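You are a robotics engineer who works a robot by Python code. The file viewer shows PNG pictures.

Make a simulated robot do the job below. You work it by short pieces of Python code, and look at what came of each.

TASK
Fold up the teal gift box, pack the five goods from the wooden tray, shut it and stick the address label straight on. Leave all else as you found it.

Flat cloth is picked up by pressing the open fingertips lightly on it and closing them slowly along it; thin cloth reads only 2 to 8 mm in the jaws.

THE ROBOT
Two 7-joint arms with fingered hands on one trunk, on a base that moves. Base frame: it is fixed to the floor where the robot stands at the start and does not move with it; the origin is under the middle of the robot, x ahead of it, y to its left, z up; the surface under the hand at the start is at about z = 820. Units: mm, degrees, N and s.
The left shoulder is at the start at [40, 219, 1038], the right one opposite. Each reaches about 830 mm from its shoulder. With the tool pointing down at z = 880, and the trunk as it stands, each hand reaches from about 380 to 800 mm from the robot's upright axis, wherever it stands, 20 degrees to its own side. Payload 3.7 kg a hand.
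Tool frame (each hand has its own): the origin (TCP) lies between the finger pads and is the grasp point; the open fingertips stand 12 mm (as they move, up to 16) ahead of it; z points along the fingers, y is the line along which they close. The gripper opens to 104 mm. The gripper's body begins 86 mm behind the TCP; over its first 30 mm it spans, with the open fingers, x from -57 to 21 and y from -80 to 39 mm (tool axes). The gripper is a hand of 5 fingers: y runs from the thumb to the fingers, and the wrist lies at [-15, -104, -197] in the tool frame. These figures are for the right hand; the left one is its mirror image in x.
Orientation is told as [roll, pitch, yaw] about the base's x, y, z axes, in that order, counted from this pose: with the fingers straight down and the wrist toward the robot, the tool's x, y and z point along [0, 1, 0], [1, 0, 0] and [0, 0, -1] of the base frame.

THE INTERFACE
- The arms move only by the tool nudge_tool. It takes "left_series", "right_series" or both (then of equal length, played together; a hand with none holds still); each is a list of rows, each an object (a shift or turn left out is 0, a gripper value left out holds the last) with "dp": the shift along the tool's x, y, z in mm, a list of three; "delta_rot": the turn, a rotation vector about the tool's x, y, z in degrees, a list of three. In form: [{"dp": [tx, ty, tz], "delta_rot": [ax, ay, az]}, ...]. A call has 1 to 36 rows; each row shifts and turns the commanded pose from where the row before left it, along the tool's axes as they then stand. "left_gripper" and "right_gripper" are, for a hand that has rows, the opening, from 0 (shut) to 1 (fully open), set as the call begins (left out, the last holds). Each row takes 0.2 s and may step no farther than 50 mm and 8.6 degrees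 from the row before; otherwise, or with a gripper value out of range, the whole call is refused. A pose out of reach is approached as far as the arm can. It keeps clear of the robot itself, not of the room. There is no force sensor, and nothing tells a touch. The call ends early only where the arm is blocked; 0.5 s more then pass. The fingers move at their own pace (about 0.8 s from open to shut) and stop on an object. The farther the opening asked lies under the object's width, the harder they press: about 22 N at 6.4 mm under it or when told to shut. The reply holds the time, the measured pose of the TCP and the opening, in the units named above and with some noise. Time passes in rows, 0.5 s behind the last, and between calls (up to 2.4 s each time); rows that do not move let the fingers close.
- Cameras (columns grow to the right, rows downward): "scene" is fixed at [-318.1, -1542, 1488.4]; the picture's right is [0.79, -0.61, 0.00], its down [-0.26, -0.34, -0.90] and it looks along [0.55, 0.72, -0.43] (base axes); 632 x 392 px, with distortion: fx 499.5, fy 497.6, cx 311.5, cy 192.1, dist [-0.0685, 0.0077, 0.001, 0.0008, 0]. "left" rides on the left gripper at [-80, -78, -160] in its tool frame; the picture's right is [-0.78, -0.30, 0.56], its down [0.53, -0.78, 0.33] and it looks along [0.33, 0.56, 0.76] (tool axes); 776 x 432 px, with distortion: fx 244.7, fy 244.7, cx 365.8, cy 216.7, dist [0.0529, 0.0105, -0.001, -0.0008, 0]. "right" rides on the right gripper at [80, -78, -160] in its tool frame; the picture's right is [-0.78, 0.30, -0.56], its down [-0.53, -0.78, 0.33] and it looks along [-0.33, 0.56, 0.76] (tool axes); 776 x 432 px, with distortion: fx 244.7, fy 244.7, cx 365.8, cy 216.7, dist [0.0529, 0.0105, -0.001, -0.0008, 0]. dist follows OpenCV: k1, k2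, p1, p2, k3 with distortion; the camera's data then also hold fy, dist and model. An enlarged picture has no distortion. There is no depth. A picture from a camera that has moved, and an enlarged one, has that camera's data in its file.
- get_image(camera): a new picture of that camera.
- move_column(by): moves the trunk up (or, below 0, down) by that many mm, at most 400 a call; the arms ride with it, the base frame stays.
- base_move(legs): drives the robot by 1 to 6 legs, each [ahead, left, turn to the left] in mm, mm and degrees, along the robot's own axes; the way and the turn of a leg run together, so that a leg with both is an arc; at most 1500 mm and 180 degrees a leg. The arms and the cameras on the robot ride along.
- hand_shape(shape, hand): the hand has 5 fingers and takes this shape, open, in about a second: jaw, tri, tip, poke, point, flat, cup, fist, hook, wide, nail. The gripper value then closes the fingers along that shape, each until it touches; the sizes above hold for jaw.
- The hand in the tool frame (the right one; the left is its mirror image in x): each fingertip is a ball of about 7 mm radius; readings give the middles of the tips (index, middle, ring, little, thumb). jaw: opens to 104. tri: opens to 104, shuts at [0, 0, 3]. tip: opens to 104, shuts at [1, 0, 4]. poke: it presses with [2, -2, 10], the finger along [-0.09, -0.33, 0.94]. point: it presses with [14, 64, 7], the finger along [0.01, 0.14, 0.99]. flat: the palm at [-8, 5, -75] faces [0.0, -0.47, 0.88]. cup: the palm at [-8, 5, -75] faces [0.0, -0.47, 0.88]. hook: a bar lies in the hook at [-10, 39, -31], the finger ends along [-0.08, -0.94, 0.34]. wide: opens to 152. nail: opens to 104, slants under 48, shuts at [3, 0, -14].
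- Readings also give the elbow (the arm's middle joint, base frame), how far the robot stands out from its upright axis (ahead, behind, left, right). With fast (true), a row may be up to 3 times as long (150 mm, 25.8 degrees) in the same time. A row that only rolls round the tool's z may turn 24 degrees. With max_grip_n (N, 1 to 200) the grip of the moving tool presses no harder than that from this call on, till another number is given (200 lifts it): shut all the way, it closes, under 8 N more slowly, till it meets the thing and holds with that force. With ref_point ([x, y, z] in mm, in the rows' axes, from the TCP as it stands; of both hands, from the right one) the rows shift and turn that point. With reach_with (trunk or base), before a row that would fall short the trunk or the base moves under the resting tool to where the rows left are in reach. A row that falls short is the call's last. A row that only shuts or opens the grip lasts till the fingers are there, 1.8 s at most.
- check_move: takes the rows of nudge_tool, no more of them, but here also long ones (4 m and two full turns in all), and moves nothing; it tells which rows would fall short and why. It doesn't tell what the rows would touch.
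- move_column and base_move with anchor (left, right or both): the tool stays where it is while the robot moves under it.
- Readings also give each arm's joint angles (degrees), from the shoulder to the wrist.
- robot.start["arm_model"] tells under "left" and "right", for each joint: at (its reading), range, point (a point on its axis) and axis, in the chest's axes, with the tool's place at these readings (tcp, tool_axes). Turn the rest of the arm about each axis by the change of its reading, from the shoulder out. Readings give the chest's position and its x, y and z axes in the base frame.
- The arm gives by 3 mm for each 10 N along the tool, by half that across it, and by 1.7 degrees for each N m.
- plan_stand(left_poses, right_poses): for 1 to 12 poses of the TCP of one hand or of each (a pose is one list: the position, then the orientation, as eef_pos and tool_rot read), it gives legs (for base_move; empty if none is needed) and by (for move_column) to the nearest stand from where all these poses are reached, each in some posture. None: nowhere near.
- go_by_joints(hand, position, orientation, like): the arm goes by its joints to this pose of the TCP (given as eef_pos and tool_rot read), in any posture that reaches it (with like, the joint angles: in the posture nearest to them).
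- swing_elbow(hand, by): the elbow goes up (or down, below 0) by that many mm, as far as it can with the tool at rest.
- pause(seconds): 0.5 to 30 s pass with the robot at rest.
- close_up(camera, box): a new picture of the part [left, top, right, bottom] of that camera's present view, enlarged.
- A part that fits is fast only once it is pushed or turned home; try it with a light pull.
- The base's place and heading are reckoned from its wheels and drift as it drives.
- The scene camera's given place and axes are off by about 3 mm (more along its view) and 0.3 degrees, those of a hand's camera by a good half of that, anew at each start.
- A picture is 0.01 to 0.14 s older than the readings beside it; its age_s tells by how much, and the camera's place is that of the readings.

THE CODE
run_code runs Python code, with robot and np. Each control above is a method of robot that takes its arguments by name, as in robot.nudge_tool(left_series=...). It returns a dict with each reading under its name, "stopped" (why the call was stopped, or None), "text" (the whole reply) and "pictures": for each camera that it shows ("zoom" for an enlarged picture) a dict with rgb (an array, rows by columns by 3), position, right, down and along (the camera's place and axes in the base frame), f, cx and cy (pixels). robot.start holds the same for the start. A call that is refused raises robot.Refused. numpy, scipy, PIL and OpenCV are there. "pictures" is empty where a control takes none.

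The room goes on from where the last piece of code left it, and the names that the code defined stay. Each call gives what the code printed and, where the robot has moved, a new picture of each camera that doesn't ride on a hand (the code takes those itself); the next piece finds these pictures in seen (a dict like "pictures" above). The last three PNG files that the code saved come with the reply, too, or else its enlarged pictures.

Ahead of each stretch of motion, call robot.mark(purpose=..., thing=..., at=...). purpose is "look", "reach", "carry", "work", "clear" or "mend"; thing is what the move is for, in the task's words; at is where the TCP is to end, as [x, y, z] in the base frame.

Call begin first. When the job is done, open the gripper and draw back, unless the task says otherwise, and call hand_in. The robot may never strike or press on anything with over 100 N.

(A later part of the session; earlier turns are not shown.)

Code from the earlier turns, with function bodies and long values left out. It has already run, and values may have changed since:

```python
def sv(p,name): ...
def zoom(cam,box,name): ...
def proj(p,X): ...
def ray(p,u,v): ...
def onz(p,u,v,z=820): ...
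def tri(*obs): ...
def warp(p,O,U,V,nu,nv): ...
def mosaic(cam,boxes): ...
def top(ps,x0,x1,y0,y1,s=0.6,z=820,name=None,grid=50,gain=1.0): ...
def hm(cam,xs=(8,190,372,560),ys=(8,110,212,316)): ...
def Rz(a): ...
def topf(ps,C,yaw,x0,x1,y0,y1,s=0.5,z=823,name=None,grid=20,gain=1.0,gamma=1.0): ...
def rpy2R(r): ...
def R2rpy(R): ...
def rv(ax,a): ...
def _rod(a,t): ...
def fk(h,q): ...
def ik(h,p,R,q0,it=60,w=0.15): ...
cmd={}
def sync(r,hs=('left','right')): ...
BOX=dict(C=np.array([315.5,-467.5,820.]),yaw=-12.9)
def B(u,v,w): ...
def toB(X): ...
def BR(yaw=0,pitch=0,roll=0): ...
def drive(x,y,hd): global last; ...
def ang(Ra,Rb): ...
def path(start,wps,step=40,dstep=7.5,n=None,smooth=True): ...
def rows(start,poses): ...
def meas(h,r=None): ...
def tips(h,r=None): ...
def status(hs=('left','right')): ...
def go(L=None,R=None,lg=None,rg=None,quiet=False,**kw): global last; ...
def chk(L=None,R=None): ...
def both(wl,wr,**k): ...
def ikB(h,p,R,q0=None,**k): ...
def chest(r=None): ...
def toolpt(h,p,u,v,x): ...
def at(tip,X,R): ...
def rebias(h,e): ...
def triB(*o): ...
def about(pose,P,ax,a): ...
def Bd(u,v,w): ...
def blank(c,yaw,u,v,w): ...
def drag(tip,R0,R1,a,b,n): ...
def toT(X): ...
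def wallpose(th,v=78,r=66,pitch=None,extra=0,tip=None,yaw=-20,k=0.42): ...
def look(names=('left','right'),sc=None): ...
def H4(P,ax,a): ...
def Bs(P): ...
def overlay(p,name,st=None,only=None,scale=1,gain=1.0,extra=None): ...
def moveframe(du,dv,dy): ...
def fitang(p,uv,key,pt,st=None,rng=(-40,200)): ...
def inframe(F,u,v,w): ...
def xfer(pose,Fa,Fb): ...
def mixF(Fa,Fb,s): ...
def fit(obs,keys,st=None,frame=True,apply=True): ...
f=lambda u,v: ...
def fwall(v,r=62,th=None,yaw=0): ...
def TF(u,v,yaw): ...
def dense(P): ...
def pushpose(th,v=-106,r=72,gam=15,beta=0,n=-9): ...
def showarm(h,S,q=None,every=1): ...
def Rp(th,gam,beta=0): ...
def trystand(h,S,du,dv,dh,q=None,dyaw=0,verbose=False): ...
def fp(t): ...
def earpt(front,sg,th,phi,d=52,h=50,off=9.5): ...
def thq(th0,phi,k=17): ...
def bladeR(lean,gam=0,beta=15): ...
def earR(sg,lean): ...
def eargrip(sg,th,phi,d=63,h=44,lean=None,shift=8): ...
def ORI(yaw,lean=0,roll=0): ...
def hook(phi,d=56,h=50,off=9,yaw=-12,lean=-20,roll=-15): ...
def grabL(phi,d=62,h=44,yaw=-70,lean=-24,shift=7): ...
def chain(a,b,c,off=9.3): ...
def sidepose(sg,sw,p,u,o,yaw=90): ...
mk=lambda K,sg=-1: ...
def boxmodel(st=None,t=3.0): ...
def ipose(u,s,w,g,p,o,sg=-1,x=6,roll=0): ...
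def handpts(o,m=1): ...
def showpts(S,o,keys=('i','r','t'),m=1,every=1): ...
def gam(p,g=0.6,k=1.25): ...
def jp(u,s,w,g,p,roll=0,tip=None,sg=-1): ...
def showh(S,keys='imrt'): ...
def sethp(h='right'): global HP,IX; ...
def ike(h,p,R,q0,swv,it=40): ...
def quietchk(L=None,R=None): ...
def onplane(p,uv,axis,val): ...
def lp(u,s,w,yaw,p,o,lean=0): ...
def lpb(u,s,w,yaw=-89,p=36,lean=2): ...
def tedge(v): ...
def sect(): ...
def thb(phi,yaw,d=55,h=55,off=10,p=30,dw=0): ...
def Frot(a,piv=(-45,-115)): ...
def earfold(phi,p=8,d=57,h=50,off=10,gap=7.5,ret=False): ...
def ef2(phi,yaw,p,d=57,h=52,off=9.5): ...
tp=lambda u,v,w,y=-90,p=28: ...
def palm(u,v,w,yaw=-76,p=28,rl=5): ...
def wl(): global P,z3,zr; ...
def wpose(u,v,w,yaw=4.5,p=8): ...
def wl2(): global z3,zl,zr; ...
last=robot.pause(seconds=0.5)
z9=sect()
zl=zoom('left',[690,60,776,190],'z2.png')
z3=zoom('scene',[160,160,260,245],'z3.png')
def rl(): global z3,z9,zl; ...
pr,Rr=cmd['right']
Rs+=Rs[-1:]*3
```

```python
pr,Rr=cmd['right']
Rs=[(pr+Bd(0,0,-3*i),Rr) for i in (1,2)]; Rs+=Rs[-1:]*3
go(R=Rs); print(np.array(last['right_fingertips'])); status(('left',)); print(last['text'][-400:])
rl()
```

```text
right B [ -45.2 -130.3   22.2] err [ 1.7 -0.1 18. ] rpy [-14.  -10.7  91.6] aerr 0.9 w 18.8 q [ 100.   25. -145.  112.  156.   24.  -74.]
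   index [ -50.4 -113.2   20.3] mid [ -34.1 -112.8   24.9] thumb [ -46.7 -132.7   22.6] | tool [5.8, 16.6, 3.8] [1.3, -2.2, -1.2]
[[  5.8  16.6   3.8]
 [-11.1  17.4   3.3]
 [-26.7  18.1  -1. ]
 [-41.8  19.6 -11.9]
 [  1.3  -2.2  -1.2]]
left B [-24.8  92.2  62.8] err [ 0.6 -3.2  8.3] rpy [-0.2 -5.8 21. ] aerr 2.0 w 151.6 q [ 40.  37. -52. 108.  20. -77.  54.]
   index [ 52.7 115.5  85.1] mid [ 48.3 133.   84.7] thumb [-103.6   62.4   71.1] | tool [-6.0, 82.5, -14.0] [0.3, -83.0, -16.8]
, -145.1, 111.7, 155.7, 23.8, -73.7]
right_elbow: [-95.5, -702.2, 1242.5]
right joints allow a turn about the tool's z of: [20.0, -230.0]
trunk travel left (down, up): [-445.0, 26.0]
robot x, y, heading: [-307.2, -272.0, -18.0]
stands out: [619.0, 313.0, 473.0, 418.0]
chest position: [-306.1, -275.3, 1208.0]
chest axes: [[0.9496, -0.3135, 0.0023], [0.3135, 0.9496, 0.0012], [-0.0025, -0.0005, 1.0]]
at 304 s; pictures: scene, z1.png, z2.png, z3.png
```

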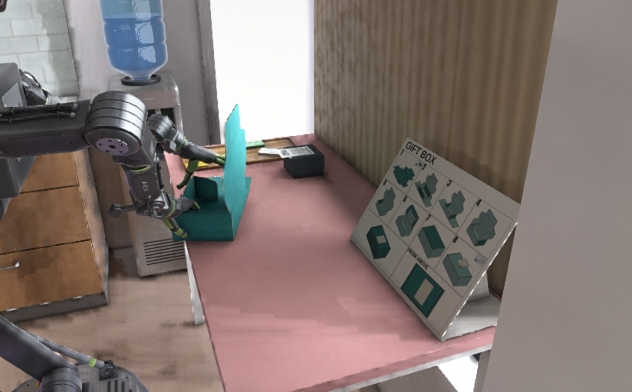

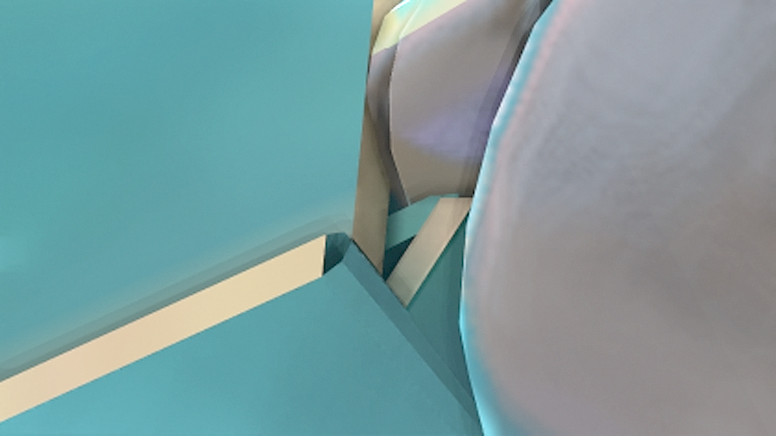

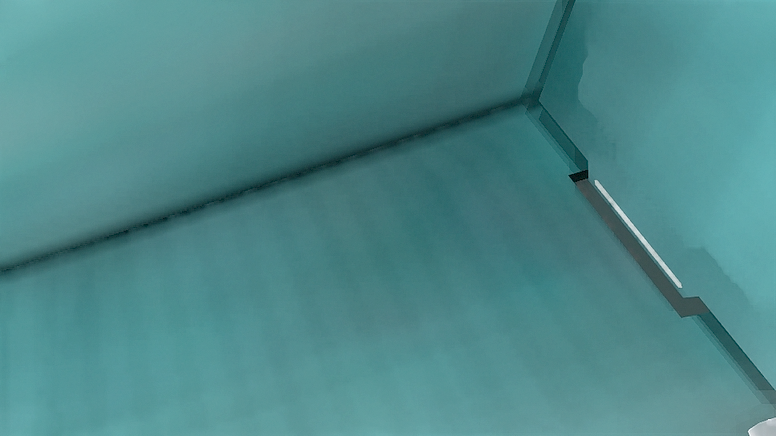

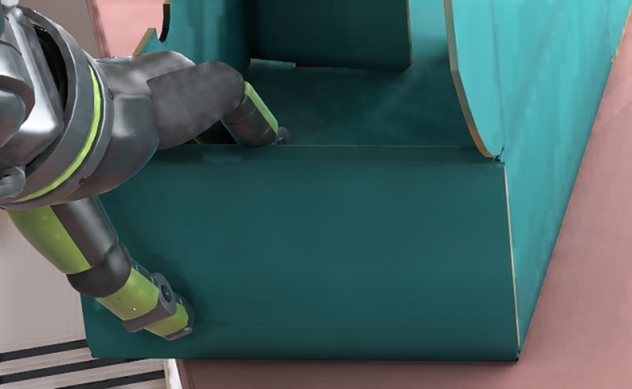

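```python
pr,Rr=cmd['right']
go(R=[(pr+Bd(0,0,1),Rr)]*6,max_grip_n=10); print(np.array(last['right_fingertips'])); status(('left',))
rl()
```

```text
right B [ -43.  -129.    17.1] err [ 3.9  1.3 11.9] rpy [-14.  -10.5  91.7] aerr 0.7 w 18.8 q [  99.   25. -145.  111.  155.   24.  -74.]
   index [ -48.1 -111.7   15.4] mid [ -32.  -111.5   19.8] thumb [ -42.9 -132.9   16.8] | tool [5.6, 16.8, 3.6] [-0.1, -3.9, -0.4]
[[  5.6  16.8   3.6]
 [-11.1  17.4   3.3]
 [-26.6  17.9  -0.1]
 [-42.7  20.5 -12.2]
 [ -0.1  -3.9  -0.4]]
left B [-23.5  90.7  63.1] err [ 1.8 -4.7  8.6] rpy [-0.2 -5.7 21.1] aerr 1.9 w 151.9 q [ 40.  37. -52. 108.  20. -77.  55.]
   index [ 53.9 114.1  85.2] mid [ 48.1 130.3  83.8] thumb [-104.7   58.6   71.5] | tool [-6.0, 82.5, -14.0] [-0.8, -86.0, -17.0]
at 306 s; pictures: scene, z1.png, z2.png, z3.png
```

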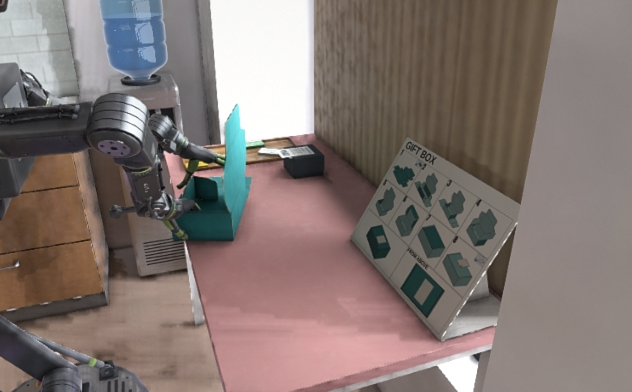

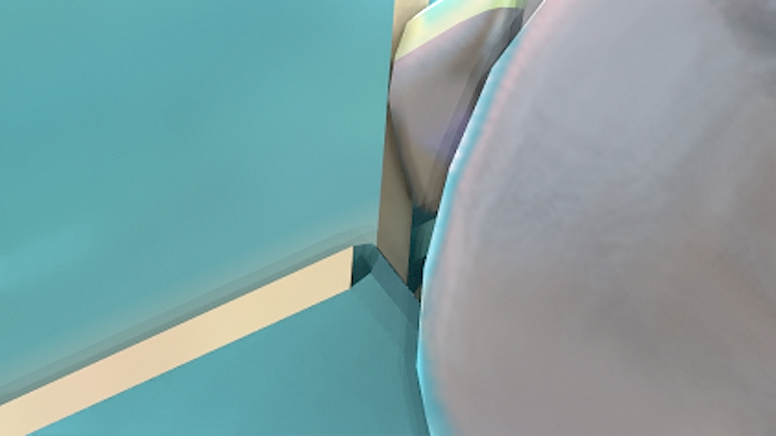

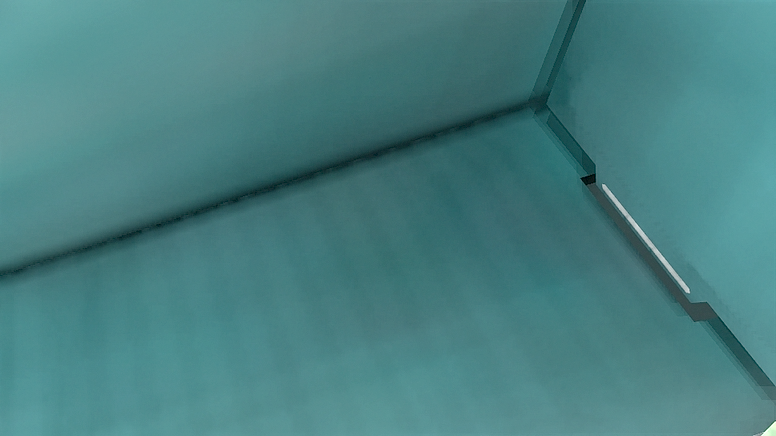

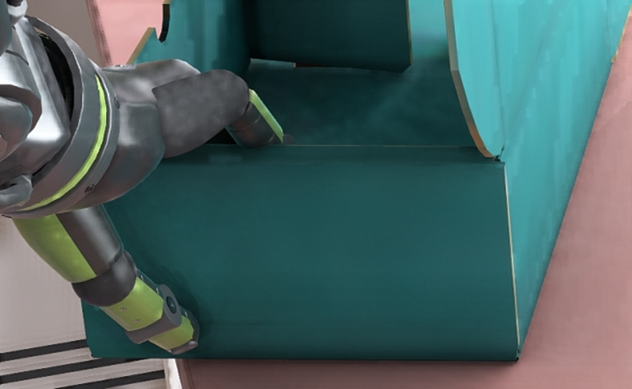

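```python
pr,Rr=cmd['right']; print(toB(pr),R2rpy(Rz(-BOX['yaw'])@Rr))
for rr_,pp in ((-8,10),(-4,10),(0,10),(0,14),(3,14)):
    S=path(cmd['right'],[(B(-46,-130,16),Rr),(B(-46,-130,16),BR(92,-pp,rr_)),(B(-46,-130,-2),BR(92,-pp,rr_))])
    print(rr_,pp,quietchk(R=S)); 
q=showarm('right',path(cmd['right'],[(B(-46,-130,16),BR(92,-10,0))]))
zr=zoom('right',[340,150,460,270],'z1.png'); sv(gam(zr,0.6,1.1),'z1.png')
zl=zoom('left',[690,100,776,330],'z2.png'); sv(gam(zl,0.6,1.2),'z2.png')
z3=zoom('scene',[172,192,208,218],'z3.png'); sv(gam(z3,0.7,1.2),'z3.png')
```

```text
[ -46.9 -130.2    5.2] [-14.  -10.   92.1]
-8 10 every row is in reach
-4 10 every row is in reach
0 10 every row is in reach
0 14 every row is in reach
3 14 every row is in reach
0 [ -46. -130.   11.] [  97.   27. -142.  107.  149.   13.  -67.] 0.0 elbow [-165. -357.  408.] wrist [-111. -172.  187.]
1 [ -46. -130.   16.] [  94.   31. -136.  102.  124.    1.  -40.] 0.0 elbow [-173. -373.  397.] wrist [ -88. -180.  192.]
at 306 s; pictures: scene, z1.png, z2.png, z3.png
```

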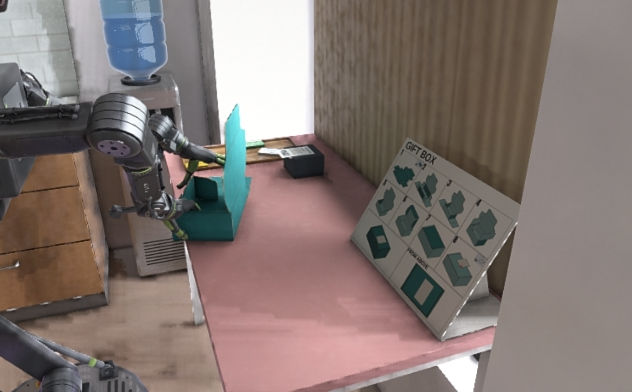

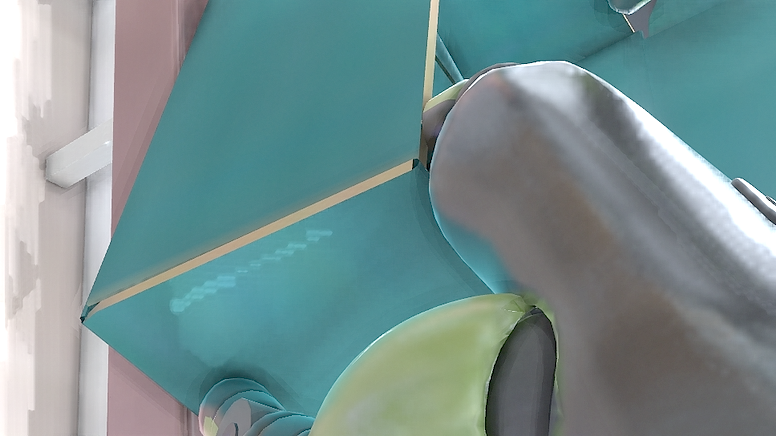

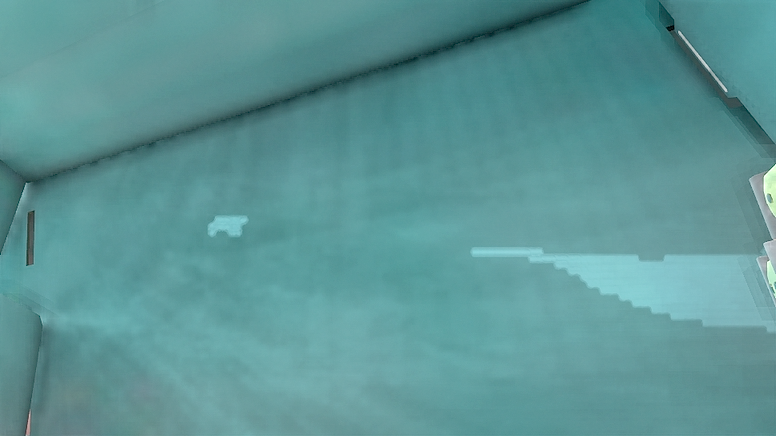

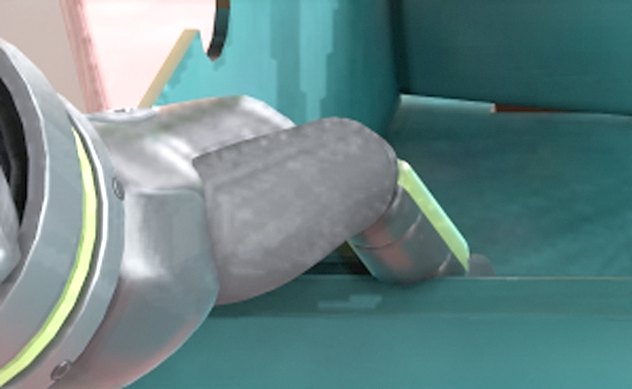

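```python
Rs=[(B(-46,-130.2,12),BR(92,-10,-12)),(B(-46,-130.2,13),BR(92,-10,-9)),(B(-46,-130.2,12),BR(92,-10,-6)),(B(-46,-130.2,10),BR(92,-10,-3.5)),(B(-46,-130.2,6),BR(92,-10,-3)),(B(-46,-130.2,2),BR(92,-10,-3))]
Rs+=Rs[-1:]
print(quietchk(R=Rs))
robot.mark(purpose='work',thing='top of the right side wall of the gift box',at=Rs[-1][0].round().tolist())
go(R=Rs); print(np.array(last['right_fingertips'])); print(tips('right')); status(('left',))
rl()
```

```text
every row is in reach
right B [ -44.2 -127.7   12.2] err [ 1.8  2.5 10.2] rpy [-5.1 -9.6 93.1] aerr 2.2 w 18.1 q [  96.   28. -140.  105.  152.    8.  -69.]
   index [ -50.4 -110.8   11. ] mid [ -33.8 -109.6   12.8] thumb [ -43.4 -132.5   10.1] | tool [5.6, 16.8, 3.6] [-0.4, -5.1, 1.3]
[[  5.6  16.8   3.6]
 [-11.1  17.4   3.3]
 [-26.6  17.9  -0.1]
 [-42.7  20.5 -12.2]
 [ -0.4  -5.1   1.3]]
[[ -50.4 -110.8   11. ]
 [ -33.8 -109.6   12.8]
 [ -18.7 -109.1   17.6]
 [  -3.7 -108.    31.3]
 [ -43.4 -132.5   10.1]]
left B [-23.7  91.1  63. ] err [ 1.6 -4.4  8.5] rpy [-0.3 -5.7 21.2] aerr 1.9 w 151.6 q [ 40.  37. -52. 108.  20. -77.  55.]
   index [ 53.7 114.7  85.2] mid [ 49.5 130.7  84.5] thumb [-103.6   60.6   71.8] | tool [-6.0, 82.5, -14.0] [0.3, -84.2, -17.3]
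at 307 s; pictures: scene, z1.png, z2.png, z3.png
```

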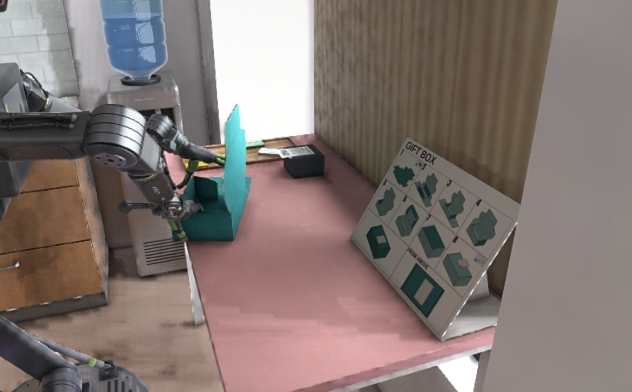

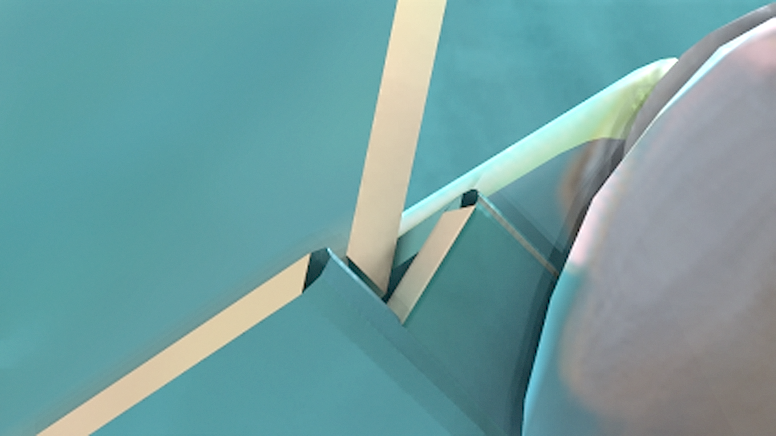

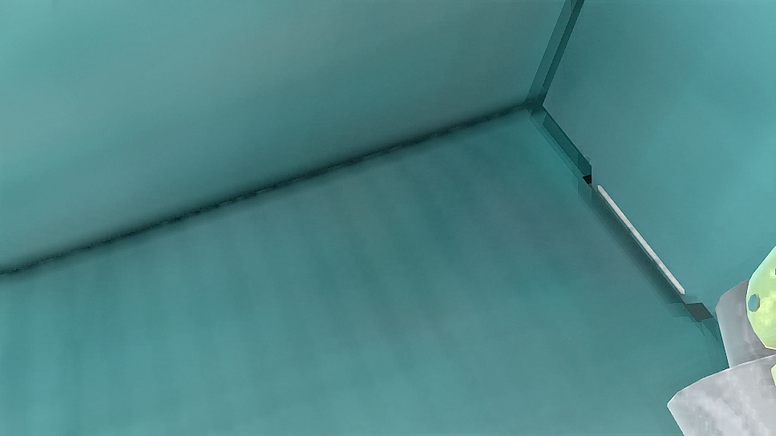

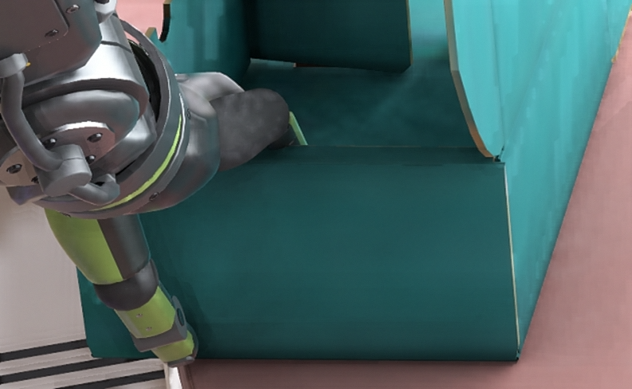

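```python
zt=zoom('left',[735,100,776,160],'z1.png'); sv(gam(zt,0.55,1.25),'z1.png')
for n,uv in [('slot back',(582,177)),('slot front',(696,321)),('white back',(599,187)),('white front',(684,292)),('shoulder back',(591,162)),('shoulder front',(700,303)),('panel corner',(546,103))]:
    o,d=ray(zl,*uv); d=d@Rz(BOX['yaw']); print(n,onplane(zl,uv,2,3).round(1),'elev',np.degrees(np.arctan2(-d[2],abs(d[1]))).round(1))
```

```text
slot back [  58.5 -113.9    3. ] elev 65.1
slot front [  25.5 -114.1    3. ] elev 65.0
white back [  55.5 -114.8    3. ] elev 64.9
white front [  31.2 -115.1    3. ] elev 64.8
shoulder back [  61.1 -115.9    3. ] elev 64.6
shoulder front [  28.6 -115.7    3. ] elev 64.7
panel corner [  76.7 -116.1    3. ] elev 64.6
at 307 s; pictures: z1.png
```

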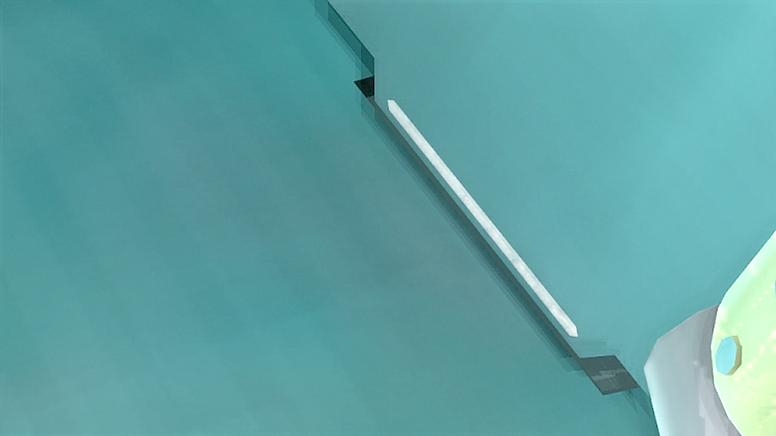

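```python
ref=onplane(z9,(310,254),0,-80.5); print('wall corner',ref, onplane(z9,(38,435),0,-80.5)-ref, onplane(z9,(303,293),0,-80.5)-ref)
for n,uv,u in [('strip in bot',(387,305),-76),('strip in top',(446,211),-76),('strip out bot',(402,323),-76),('strip out top',(476,205),-76)]:
    print(n,(onplane(z9,uv,0,u)-ref).round(1))
print('shoulder/tab',[onplane(zt,uv,2,3).round(2) for uv in [(354,81),(603,394),(375,98),(580,358),(374,62),(615,356),(640,387)]])
```

```text
wall corner [ -80.5 -125.    82.8] [  0.   -0.2 -15. ] [ 0.  -2.6  0.1]
strip in bot [ 4.5  1.8 -0.3]
strip in top [4.5 6.  2.1]
strip out bot [ 4.5 -0.2  0.8]
strip out top [4.5 5.  3.7]
shoulder/tab [array([  58.6, -114. ,    3. ]), array([  25.6, -114.2,    3. ]), array([  56.4, -114.3,    3. ]), array([  29. , -114.4,    3. ]), array([  59.8, -115.5,    3. ]), array([  28.5, -115.9,    3. ]), array([  25.5, -115.9,    3. ])]
at 307 s; pictures: none, as the robot has not moved
```

```python
robot.mark(purpose='work',thing='right inner wall of the gift box',at=B(-49,-129.5,30).round().tolist())
Rs=[(B(-46,-128,12),BR(92,-10,-4)),(B(-47,-126,16),BR(92,-10,-5)),(B(-48,-126,23),BR(92,-10,-6.5)),(B(-49,-127,30),BR(92,-10,-8))]
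print(quietchk(R=Rs))
go(R=Rs,rg=0.24,max_grip_n=200); print(np.array(last['right_fingertips']))
go(R=[(B(-49,-128,30),BR(92,-10,-8))]*6,rg=0.0); print(np.array(last['right_fingertips']));  status(('left',))
rl()
```

```text
every row is in reach
right B [ -47.4 -127.    29.3] err [ 1.6  0.  -0.7] rpy [-8.  -9.9 91.9] aerr 0.2 w 23.9 q [ 102.   25. -145.  110.  152.   16.  -65.]
   index [ -53.7 -105.4   29. ] mid [ -36.3 -105.9   31.8] thumb [ -46.4 -136.1   26.7] | tool [6.1, 21.4, 3.2] [-0.6, -9.4, 1.1]
[[  6.1  21.4   3.2]
 [-11.6  20.9   2.7]
 [-26.7  20.   -0.7]
 [-42.8  22.7 -11.9]
 [ -0.6  -9.4   1.1]]
right B [ -46.9 -127.2   29.3] err [ 2.1  0.8 -0.7] rpy [-7.9 -9.8 92.1] aerr 0.2 w 10.8 q [ 102.   25. -145.  110.  152.   15.  -65.]
   index [ -52.5 -112.5   27.3] mid [ -36.6 -111.2   30.9] thumb [ -47.  -132.1   26.5] | tool [5.6, 14.3, 3.8] [0.5, -5.3, 1.9]
[[  5.6  14.3   3.8]
 [-10.6  15.7   2.6]
 [-27.7  16.2  -1. ]
 [-42.7  17.  -12.1]
 [  0.5  -5.3   1.9]]
left B [-23.6  91.6  62.9] err [ 1.7 -3.8  8.4] rpy [-0.2 -5.6 21.2] aerr 1.8 w 151.7 q [ 40.  37. -52. 108.  20. -77.  55.]
   index [ 53.8 115.2  84.9] mid [ 47.  131.8  84.5] thumb [-103.2   61.7   72. ] | tool [-6.0, 82.5, -14.0] [0.8, -83.7, -17.4]
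at 311 s; pictures: scene, z1.png, z2.png, z3.png
```

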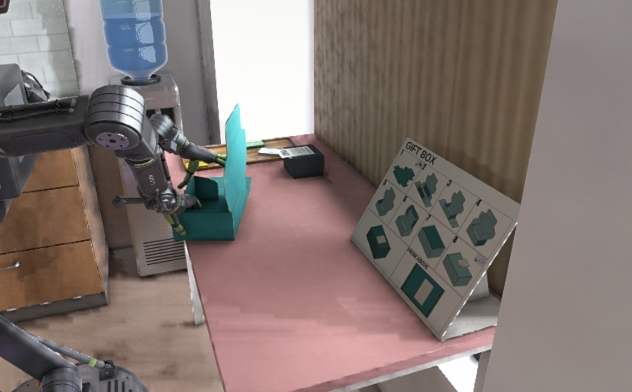

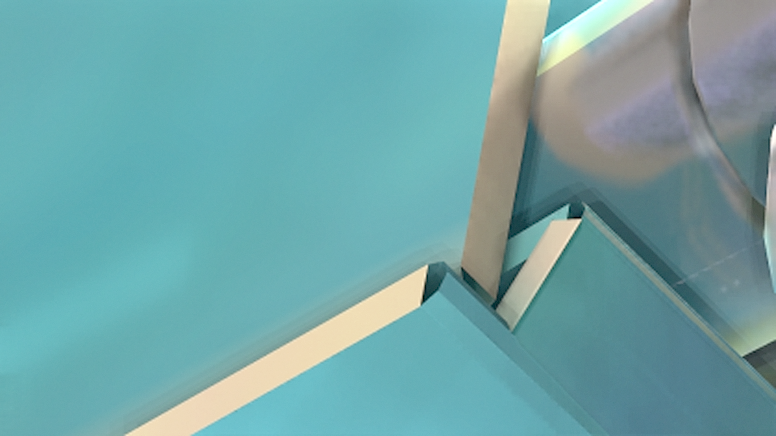

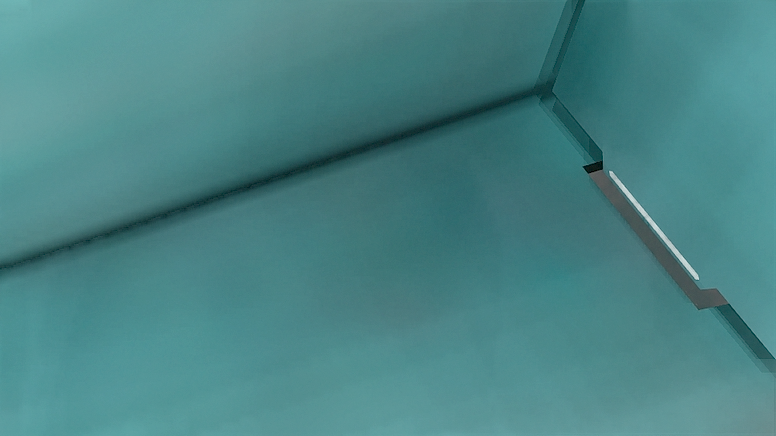

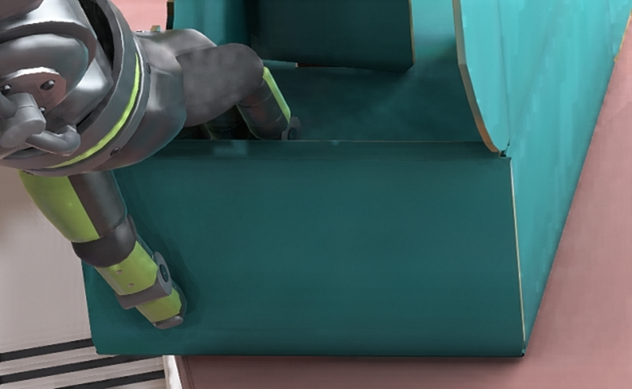

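```python
Ls=[wpose(48,132.8,76,15,3.8),wpose(48,132.8,86,9,3.5),wpose(44,130,112,4,2),wpose(30,115,150,-4,3)]
robot.mark(purpose='clear',thing='front wall and left back ear of the gift box',at=Ls[-1][0].round().tolist())
go(L=Ls,quiet=True)
last=robot.hand_shape(shape='jaw',hand='left'); status()
oL=0.5; bL=np.array([1.2,-2.5,1.5])
pre=lpb(14,121,104,-84,22,2)
L1=path(cmd['left'],[(B(-25,40,135),BR(-45,-14)),(B(5,-55,122),BR(-78,-20)),pre],step=45)
print(len(L1),quietchk(L=L1+[lpb(14,122,90,-84,22,2),lpb(14,118,72,-84,22,2)]))
showpts(L1,oL,keys=('i','l','t','palmL','wr'),m=-1,every=2)
z9=sect(); z3=zoom('scene',[160,160,260,245],'z3.png')
```

```text
left B [-53.8 110.2 133.6] err [-0.4 -1.9 -0.1] rpy [-0.1 -3.  -3.4] aerr 0.6 w 101.7 q [ 47.  50. -47. 113.  51. -70.  27.]
   index [  7.  100.8 134.7] mid [  9.6 117.  133.4] thumb [-114.6  113.3  129.4] | tool [-5.7, 61.2, 2.1] [-0.5, -61.1, 1.0]
right B [ -47.2 -126.2   29.1] err [ 1.8  1.8 -0.9] rpy [-7.9 -9.8 92. ] aerr 0.2 w 10.6 q [ 103.   25. -145.  110.  152.   16.  -65.]
   index [ -52.7 -111.5   27.1] mid [ -36.9 -110.1   30.7] thumb [ -48.3 -130.3   26.1] | tool [5.6, 14.3, 3.8] [1.5, -4.5, 2.1]
12 every row is in reach
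0 ('i', [-18, 92, 134]) ('l', [-9, 140, 152]) ('t', [-82, 110, 128]) ('palmL', [-28, 149, 220]) ('wr', [-164, 143, 322])
2 ('i', [-13, 63, 136]) ('l', [6, 109, 154]) ('t', [-71, 96, 127]) ('palmL', [-14, 125, 221]) ('wr', [-153, 153, 314])
4 ('i', [-8, 31, 139]) ('l', [19, 72, 156]) ('t', [-57, 76, 125]) ('palmL', [0, 94, 222]) ('wr', [-134, 156, 306])
6 ('i', [-4, -3, 140]) ('l', [31, 31, 158]) ('t', [-40, 51, 123]) ('palmL', [16, 59, 222]) ('wr', [-103, 154, 298])
8 ('i', [0, -43, 137]) ('l', [42, -18, 155]) ('t', [-22, 18, 118]) ('palmL', [32, 16, 217]) ('wr', [-62, 139, 287])
10 ('i', [6, -89, 130]) ('l', [53, -74, 147]) ('t', [-1, -26, 107]) ('palmL', [50, -36, 208]) ('wr', [-14, 109, 271])
11 ('i', [13, -118, 102]) ('l', [60, -107, 122]) ('t', [13, -56, 78]) ('palmL', [59, -68, 181]) ('wr', [8, 85, 237])
at 313 s; pictures: scene, z1.png, z3.png
```

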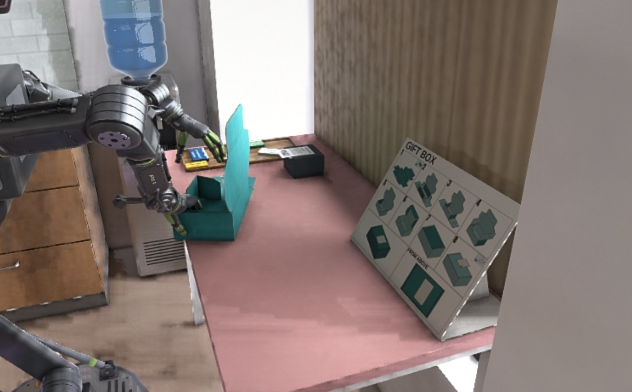

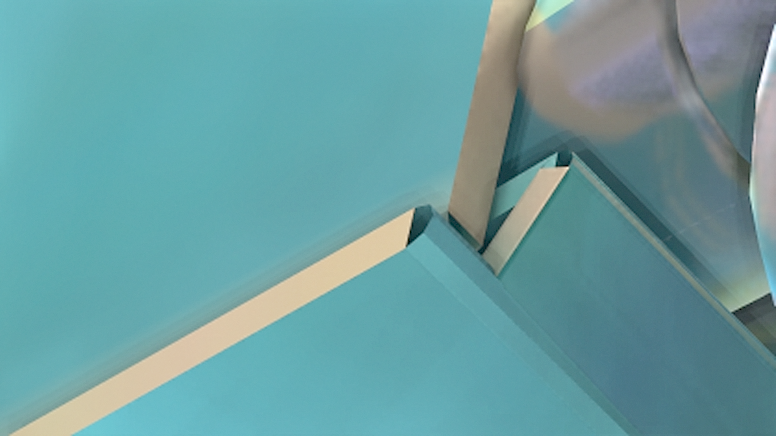

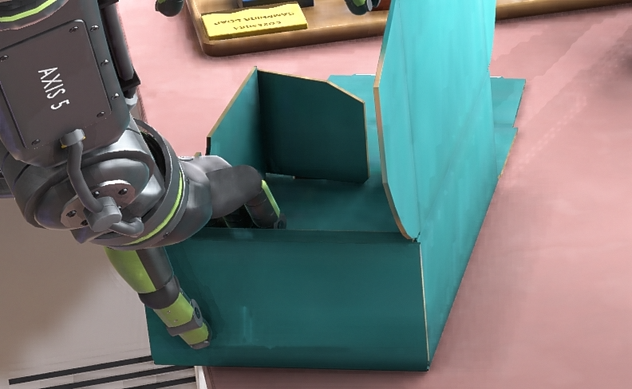

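```python
pre=lpb(11,119,106,-84,22,2)
L1=path(cmd['left'],[(B(-25,40,135),BR(-45,-14)),(B(2,-55,122),BR(-78,-20)),pre],step=45)
robot.mark(purpose='reach',thing='top of the right side wall of the gift box',at=pre[0].round().tolist())
go(L=L1,lg=oL); print(tips('left'))
zl=zoom('left',[310,150,620,420],'z1.png'); overlay(gam(zl,0.6,1.2),'z1.png',st=dict(S1R=61,S2R=119,F=90,Bk=90),only=['S1R','S2R','slotR1','slotR-1','F','Bk'])
z7=zoom('left',[335,190,425,255],'z2.png'); sv(gam(z7,0.6,1.3),'z2.png')
z4=zoom('scene',[190,185,240,221],'z3.png')
```

```text
left B [ 14.2 -86.7  97.2] err [ 1.4 -2.6  1.7] rpy [  2.2 -22.2 -84.3] aerr 0.5 w 51.9 q [ 54.  17. -50.  66. 103. -76. -75.]
   index [  11.9 -117.8  105.3] mid [  28.6 -117.2  106.2] thumb [ 11.7 -56.4  81.6] | tool [-5.5, 31.5, 3.9] [0.4, -34.0, 3.0]
[[  11.9 -117.8  105.3]
 [  28.6 -117.2  106.2]
 [  44.4 -115.6  110.5]
 [  59.1 -111.2  122.9]
 [  11.7  -56.4   81.6]]
at 317 s; pictures: scene, z1.png, z2.png, z3.png
```

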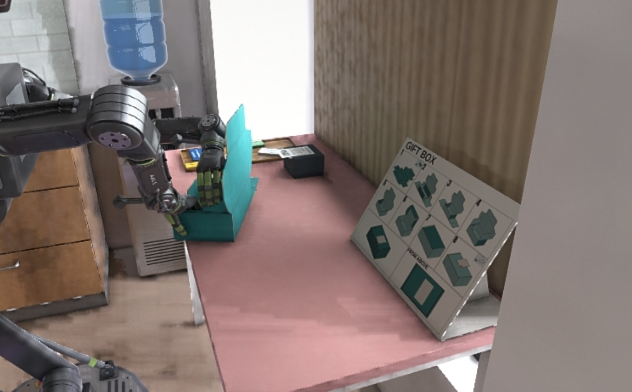

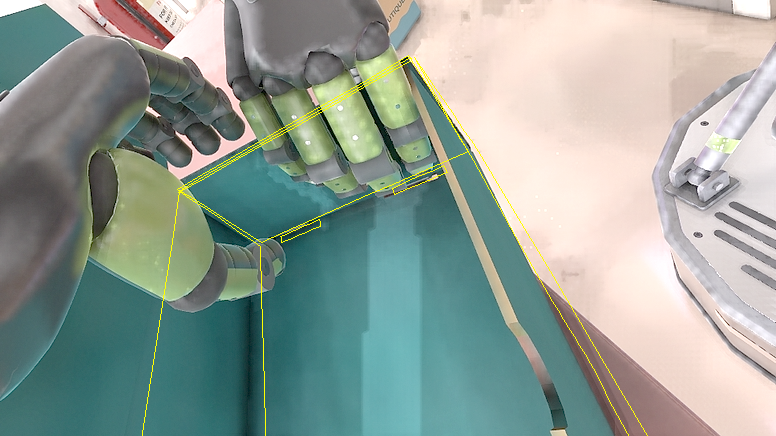

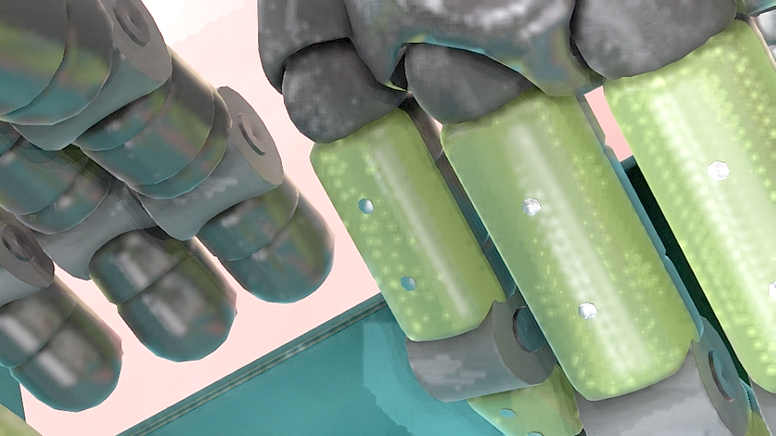

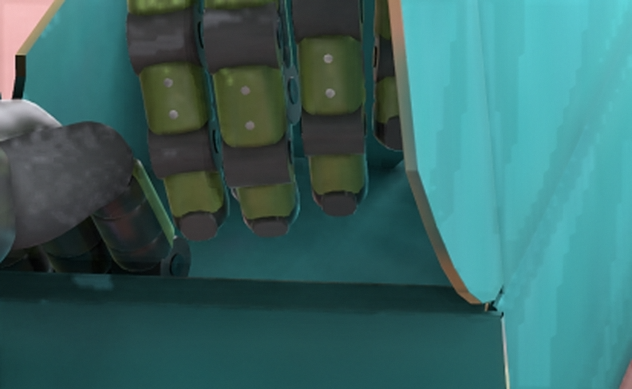

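```python
p0,R0=cmd['left']; pr,Rr=cmd['right']
dl=[(0.5,-4.5,-6),(1,-5,-11),(1,-4.6,-15),(1,-4,-19),(1,-3.2,-23),(1,-2.6,-26),(1,-2.6,-26)]
Ls=[(p0+Bd(*d),R0) for d in dl]
Rs=[(pr+Bd(0,0,-d),Rr) for d in (0,1,3,5,7,8,8)]
robot.mark(purpose='work',thing='top of the right side wall of the gift box',at=Ls[-1][0].round().tolist())
go(L=Ls,R=Rs); print(np.array(last['left_fingertips'])[:3])
z9=sect()
zl=zoom('left',[370,230,520,330],'z2.png'); sv(gam(zl,0.6,1.3),'z2.png')
z4=zoom('scene',[190,185,240,221],'z3.png')
```

```text
left B [ 15.8 -91.5  79.9] err [ 2.1 -4.8 10.4] rpy [  2.8 -24.  -85. ] aerr 1.9 w 55.2 q [ 53.  15. -50.  62. 104. -75. -79.]
   index [  13.4 -125.4   89.7] mid [  29.9 -126.9   92.4] thumb [ 13.8 -61.7  63.4] | tool [-5.6, 34.6, 4.4] [0.4, -34.0, 3.0]
right B [ -46.8 -126.5   27.8] err [2.2 1.5 5.8] rpy [ -8.1 -10.3  91.9] aerr 0.4 w 9.5 q [ 101.   26. -144.  110.  151.   16.  -65.]
   index [ -52.3 -111.8   25.9] mid [ -35.8 -112.9   28.4] thumb [ -46.1 -131.5   24.6] | tool [5.6, 14.3, 3.8] [-0.2, -5.5, 2.3]
[[-5.6 34.6  4.4]
 [10.8 38.4  4. ]
 [27.2 34.4  0.7]]
at 319 s; pictures: scene, z1.png, z2.png, z3.png
```

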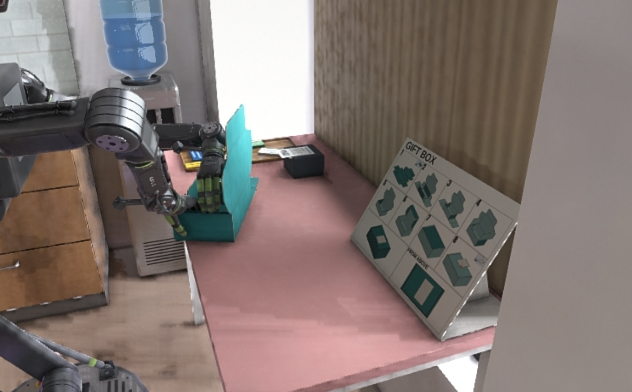

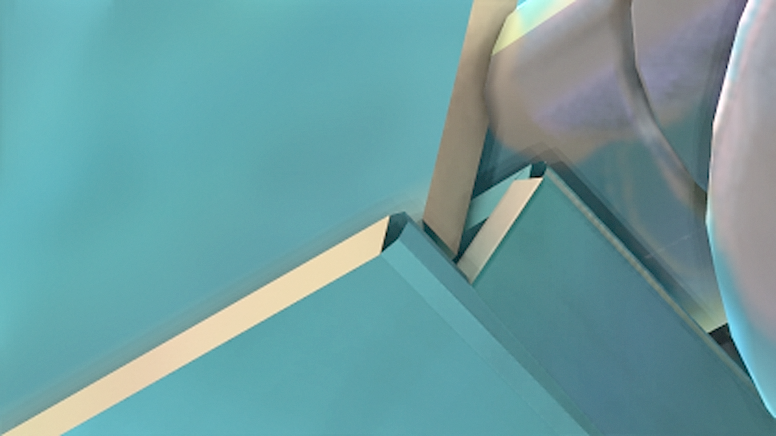

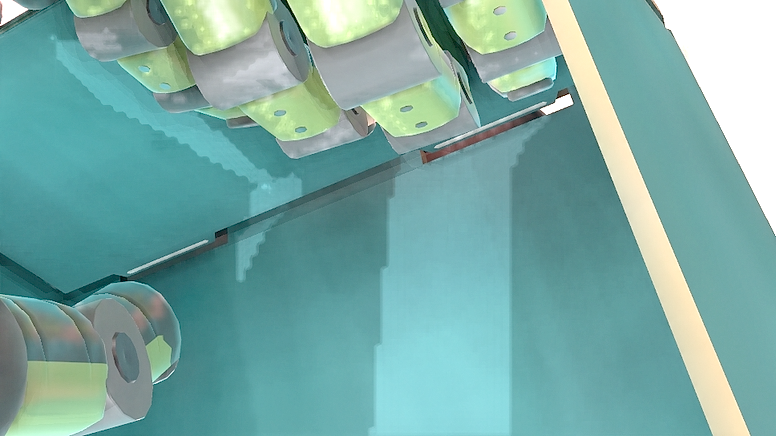

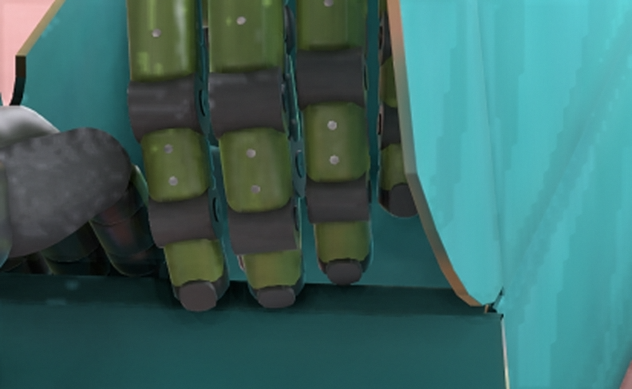

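```python
p0,R0=cmd['left']
dl=[(0,3,0),(0,5,-2),(0,6.5,-5),(0,7.5,-8),(0,7.5,-8)]
go(L=[(p0+Bd(*d),R0) for d in dl]); print(np.array(last['left_fingertips'])[:3]); status(('right',))
def rl2():
    global z9,zl,z4
    z9=sect()
    zl=zoom('left',[370,230,520,330],'z2.png'); sv(gam(zl,0.6,1.3),'z2.png')
    z4=zoom('scene',[190,185,240,221],'z3.png')
rl2()
```

```text
left B [ 15.7 -90.4  78.8] err [  1.9 -11.1  17.3] rpy [  3.4 -24.9 -85.4] aerr 2.9 w 56.1 q [ 53.  16. -51.  61. 106. -75. -82.]
   index [  13.  -124.8   89.8] mid [  29.8 -125.3   90.7] thumb [ 13.9 -60.8  61.8] | tool [-5.7, 35.6, 4.1] [0.4, -34.0, 3.0]
[[-5.7 35.6  4.1]
 [11.  37.6  5. ]
 [27.2 34.4  0.7]]
right B [ -47.  -126.6   27.7] err [2.  1.4 5.7] rpy [ -8.  -10.4  91.9] aerr 0.4 w 10.0 q [ 101.   25. -144.  109.  151.   16.  -65.]
   index [ -52.5 -111.9   25.8] mid [ -36.4 -113.2   30.1] thumb [ -46.1 -130.4   24.8] | tool [5.6, 14.3, 3.8] [-0.5, -4.3, 2.2]
at 320 s; pictures: scene, z1.png, z2.png, z3.png
```

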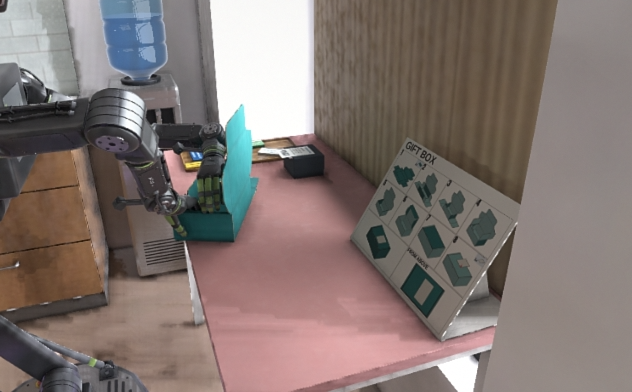

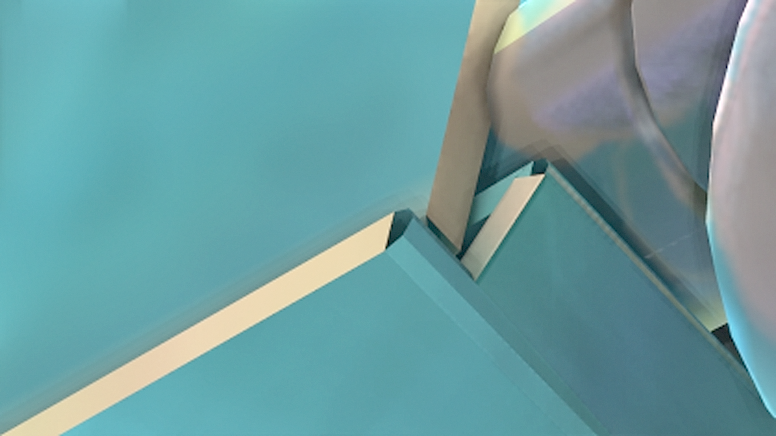

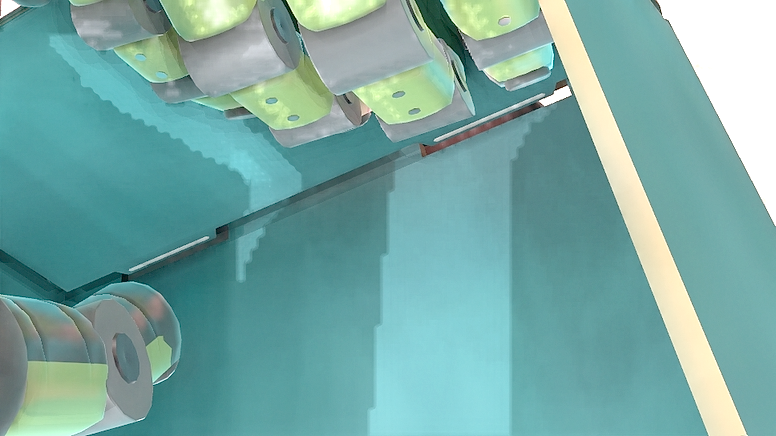

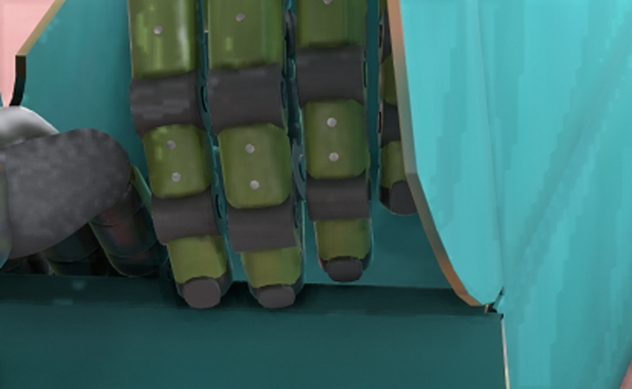

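```python
go(R=[cmd['right']]*4,max_grip_n=13); print(np.array(last['right_fingertips'])[[0,1,4]]); status(('left',))
rl2()
```

```text
right B [ -46.4 -124.3   26.3] err [2.6 3.7 4.3] rpy [ -8.3 -10.4  92.3] aerr 0.5 w 11.5 q [ 101.   25. -144.  109.  151.   16.  -65.]
   index [ -52.2 -111.    24.2] mid [ -35.4 -108.7   29.2] thumb [ -44.9 -130.7   22.5] | tool [5.9, 13.0, 3.7] [-0.8, -7.0, 2.7]
[[  5.9  13.    3.7]
 [-11.5  15.5   1.6]
 [ -0.8  -7.    2.7]]
left B [ 15.7 -88.5  81.7] err [ 2.  -9.3 20.2] rpy [  3.4 -25.  -85.3] aerr 3.0 w 49.6 q [ 53.  16. -50.  61. 106. -75. -81.]
   index [  12.3 -116.9   89.6] mid [  29.2 -116.4   92.1] thumb [ 13.9 -59.   64.6] | tool [-6.0, 28.7, 4.3] [0.4, -34.0, 3.0]
at 321 s; pictures: scene, z1.png, z2.png, z3.png
```

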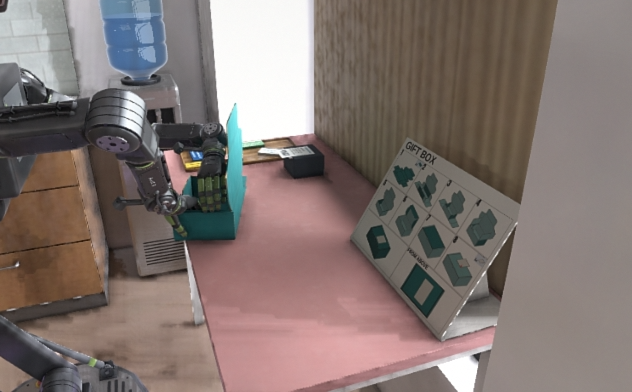

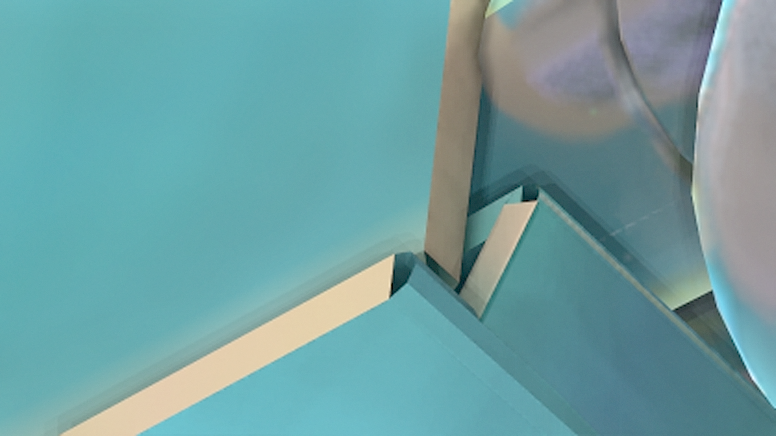

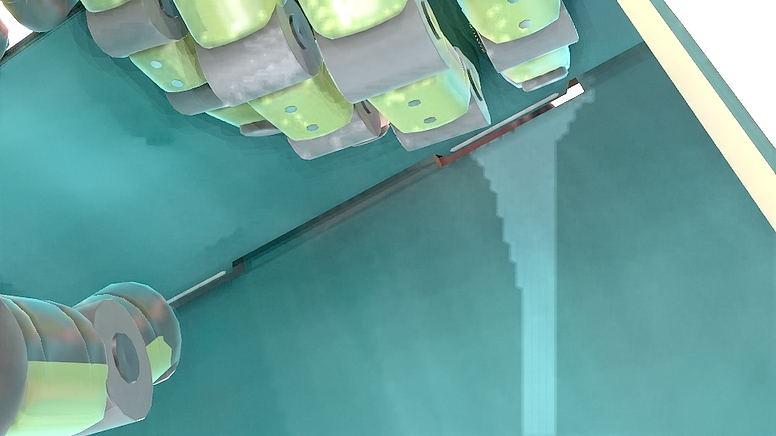

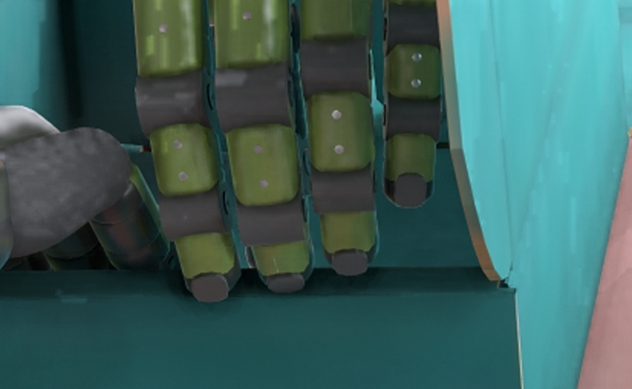

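```python
PLf=robot.get_image(camera='left')['pictures']['left']
def f2o(z,uv,p): 
    o,d=ray(z,*uv); return proj(p,o+d*300)
c1=f2o(zl,(510,120),PLf); c2=f2o(zl,(205,285),PLf); print(c1,c2)
za=zoom('left',[int(c1[0])-22,int(c1[1])-13,int(c1[0])+22,int(c1[1])+13],'z1.png'); sv(gam(za,0.5,1.3),'z1.png')
zb=zoom('left',[int(c2[0])-18,int(c2[1])-13,int(c2[0])+22,int(c2[1])+10],'z2.png'); sv(gam(zb,0.5,1.3),'z2.png')
PR=look(('right',))['right']
```

```text
[472.2 257.5] [402.1 295. ]
at 321 s; pictures: z1.png, z2.png, right.png
```

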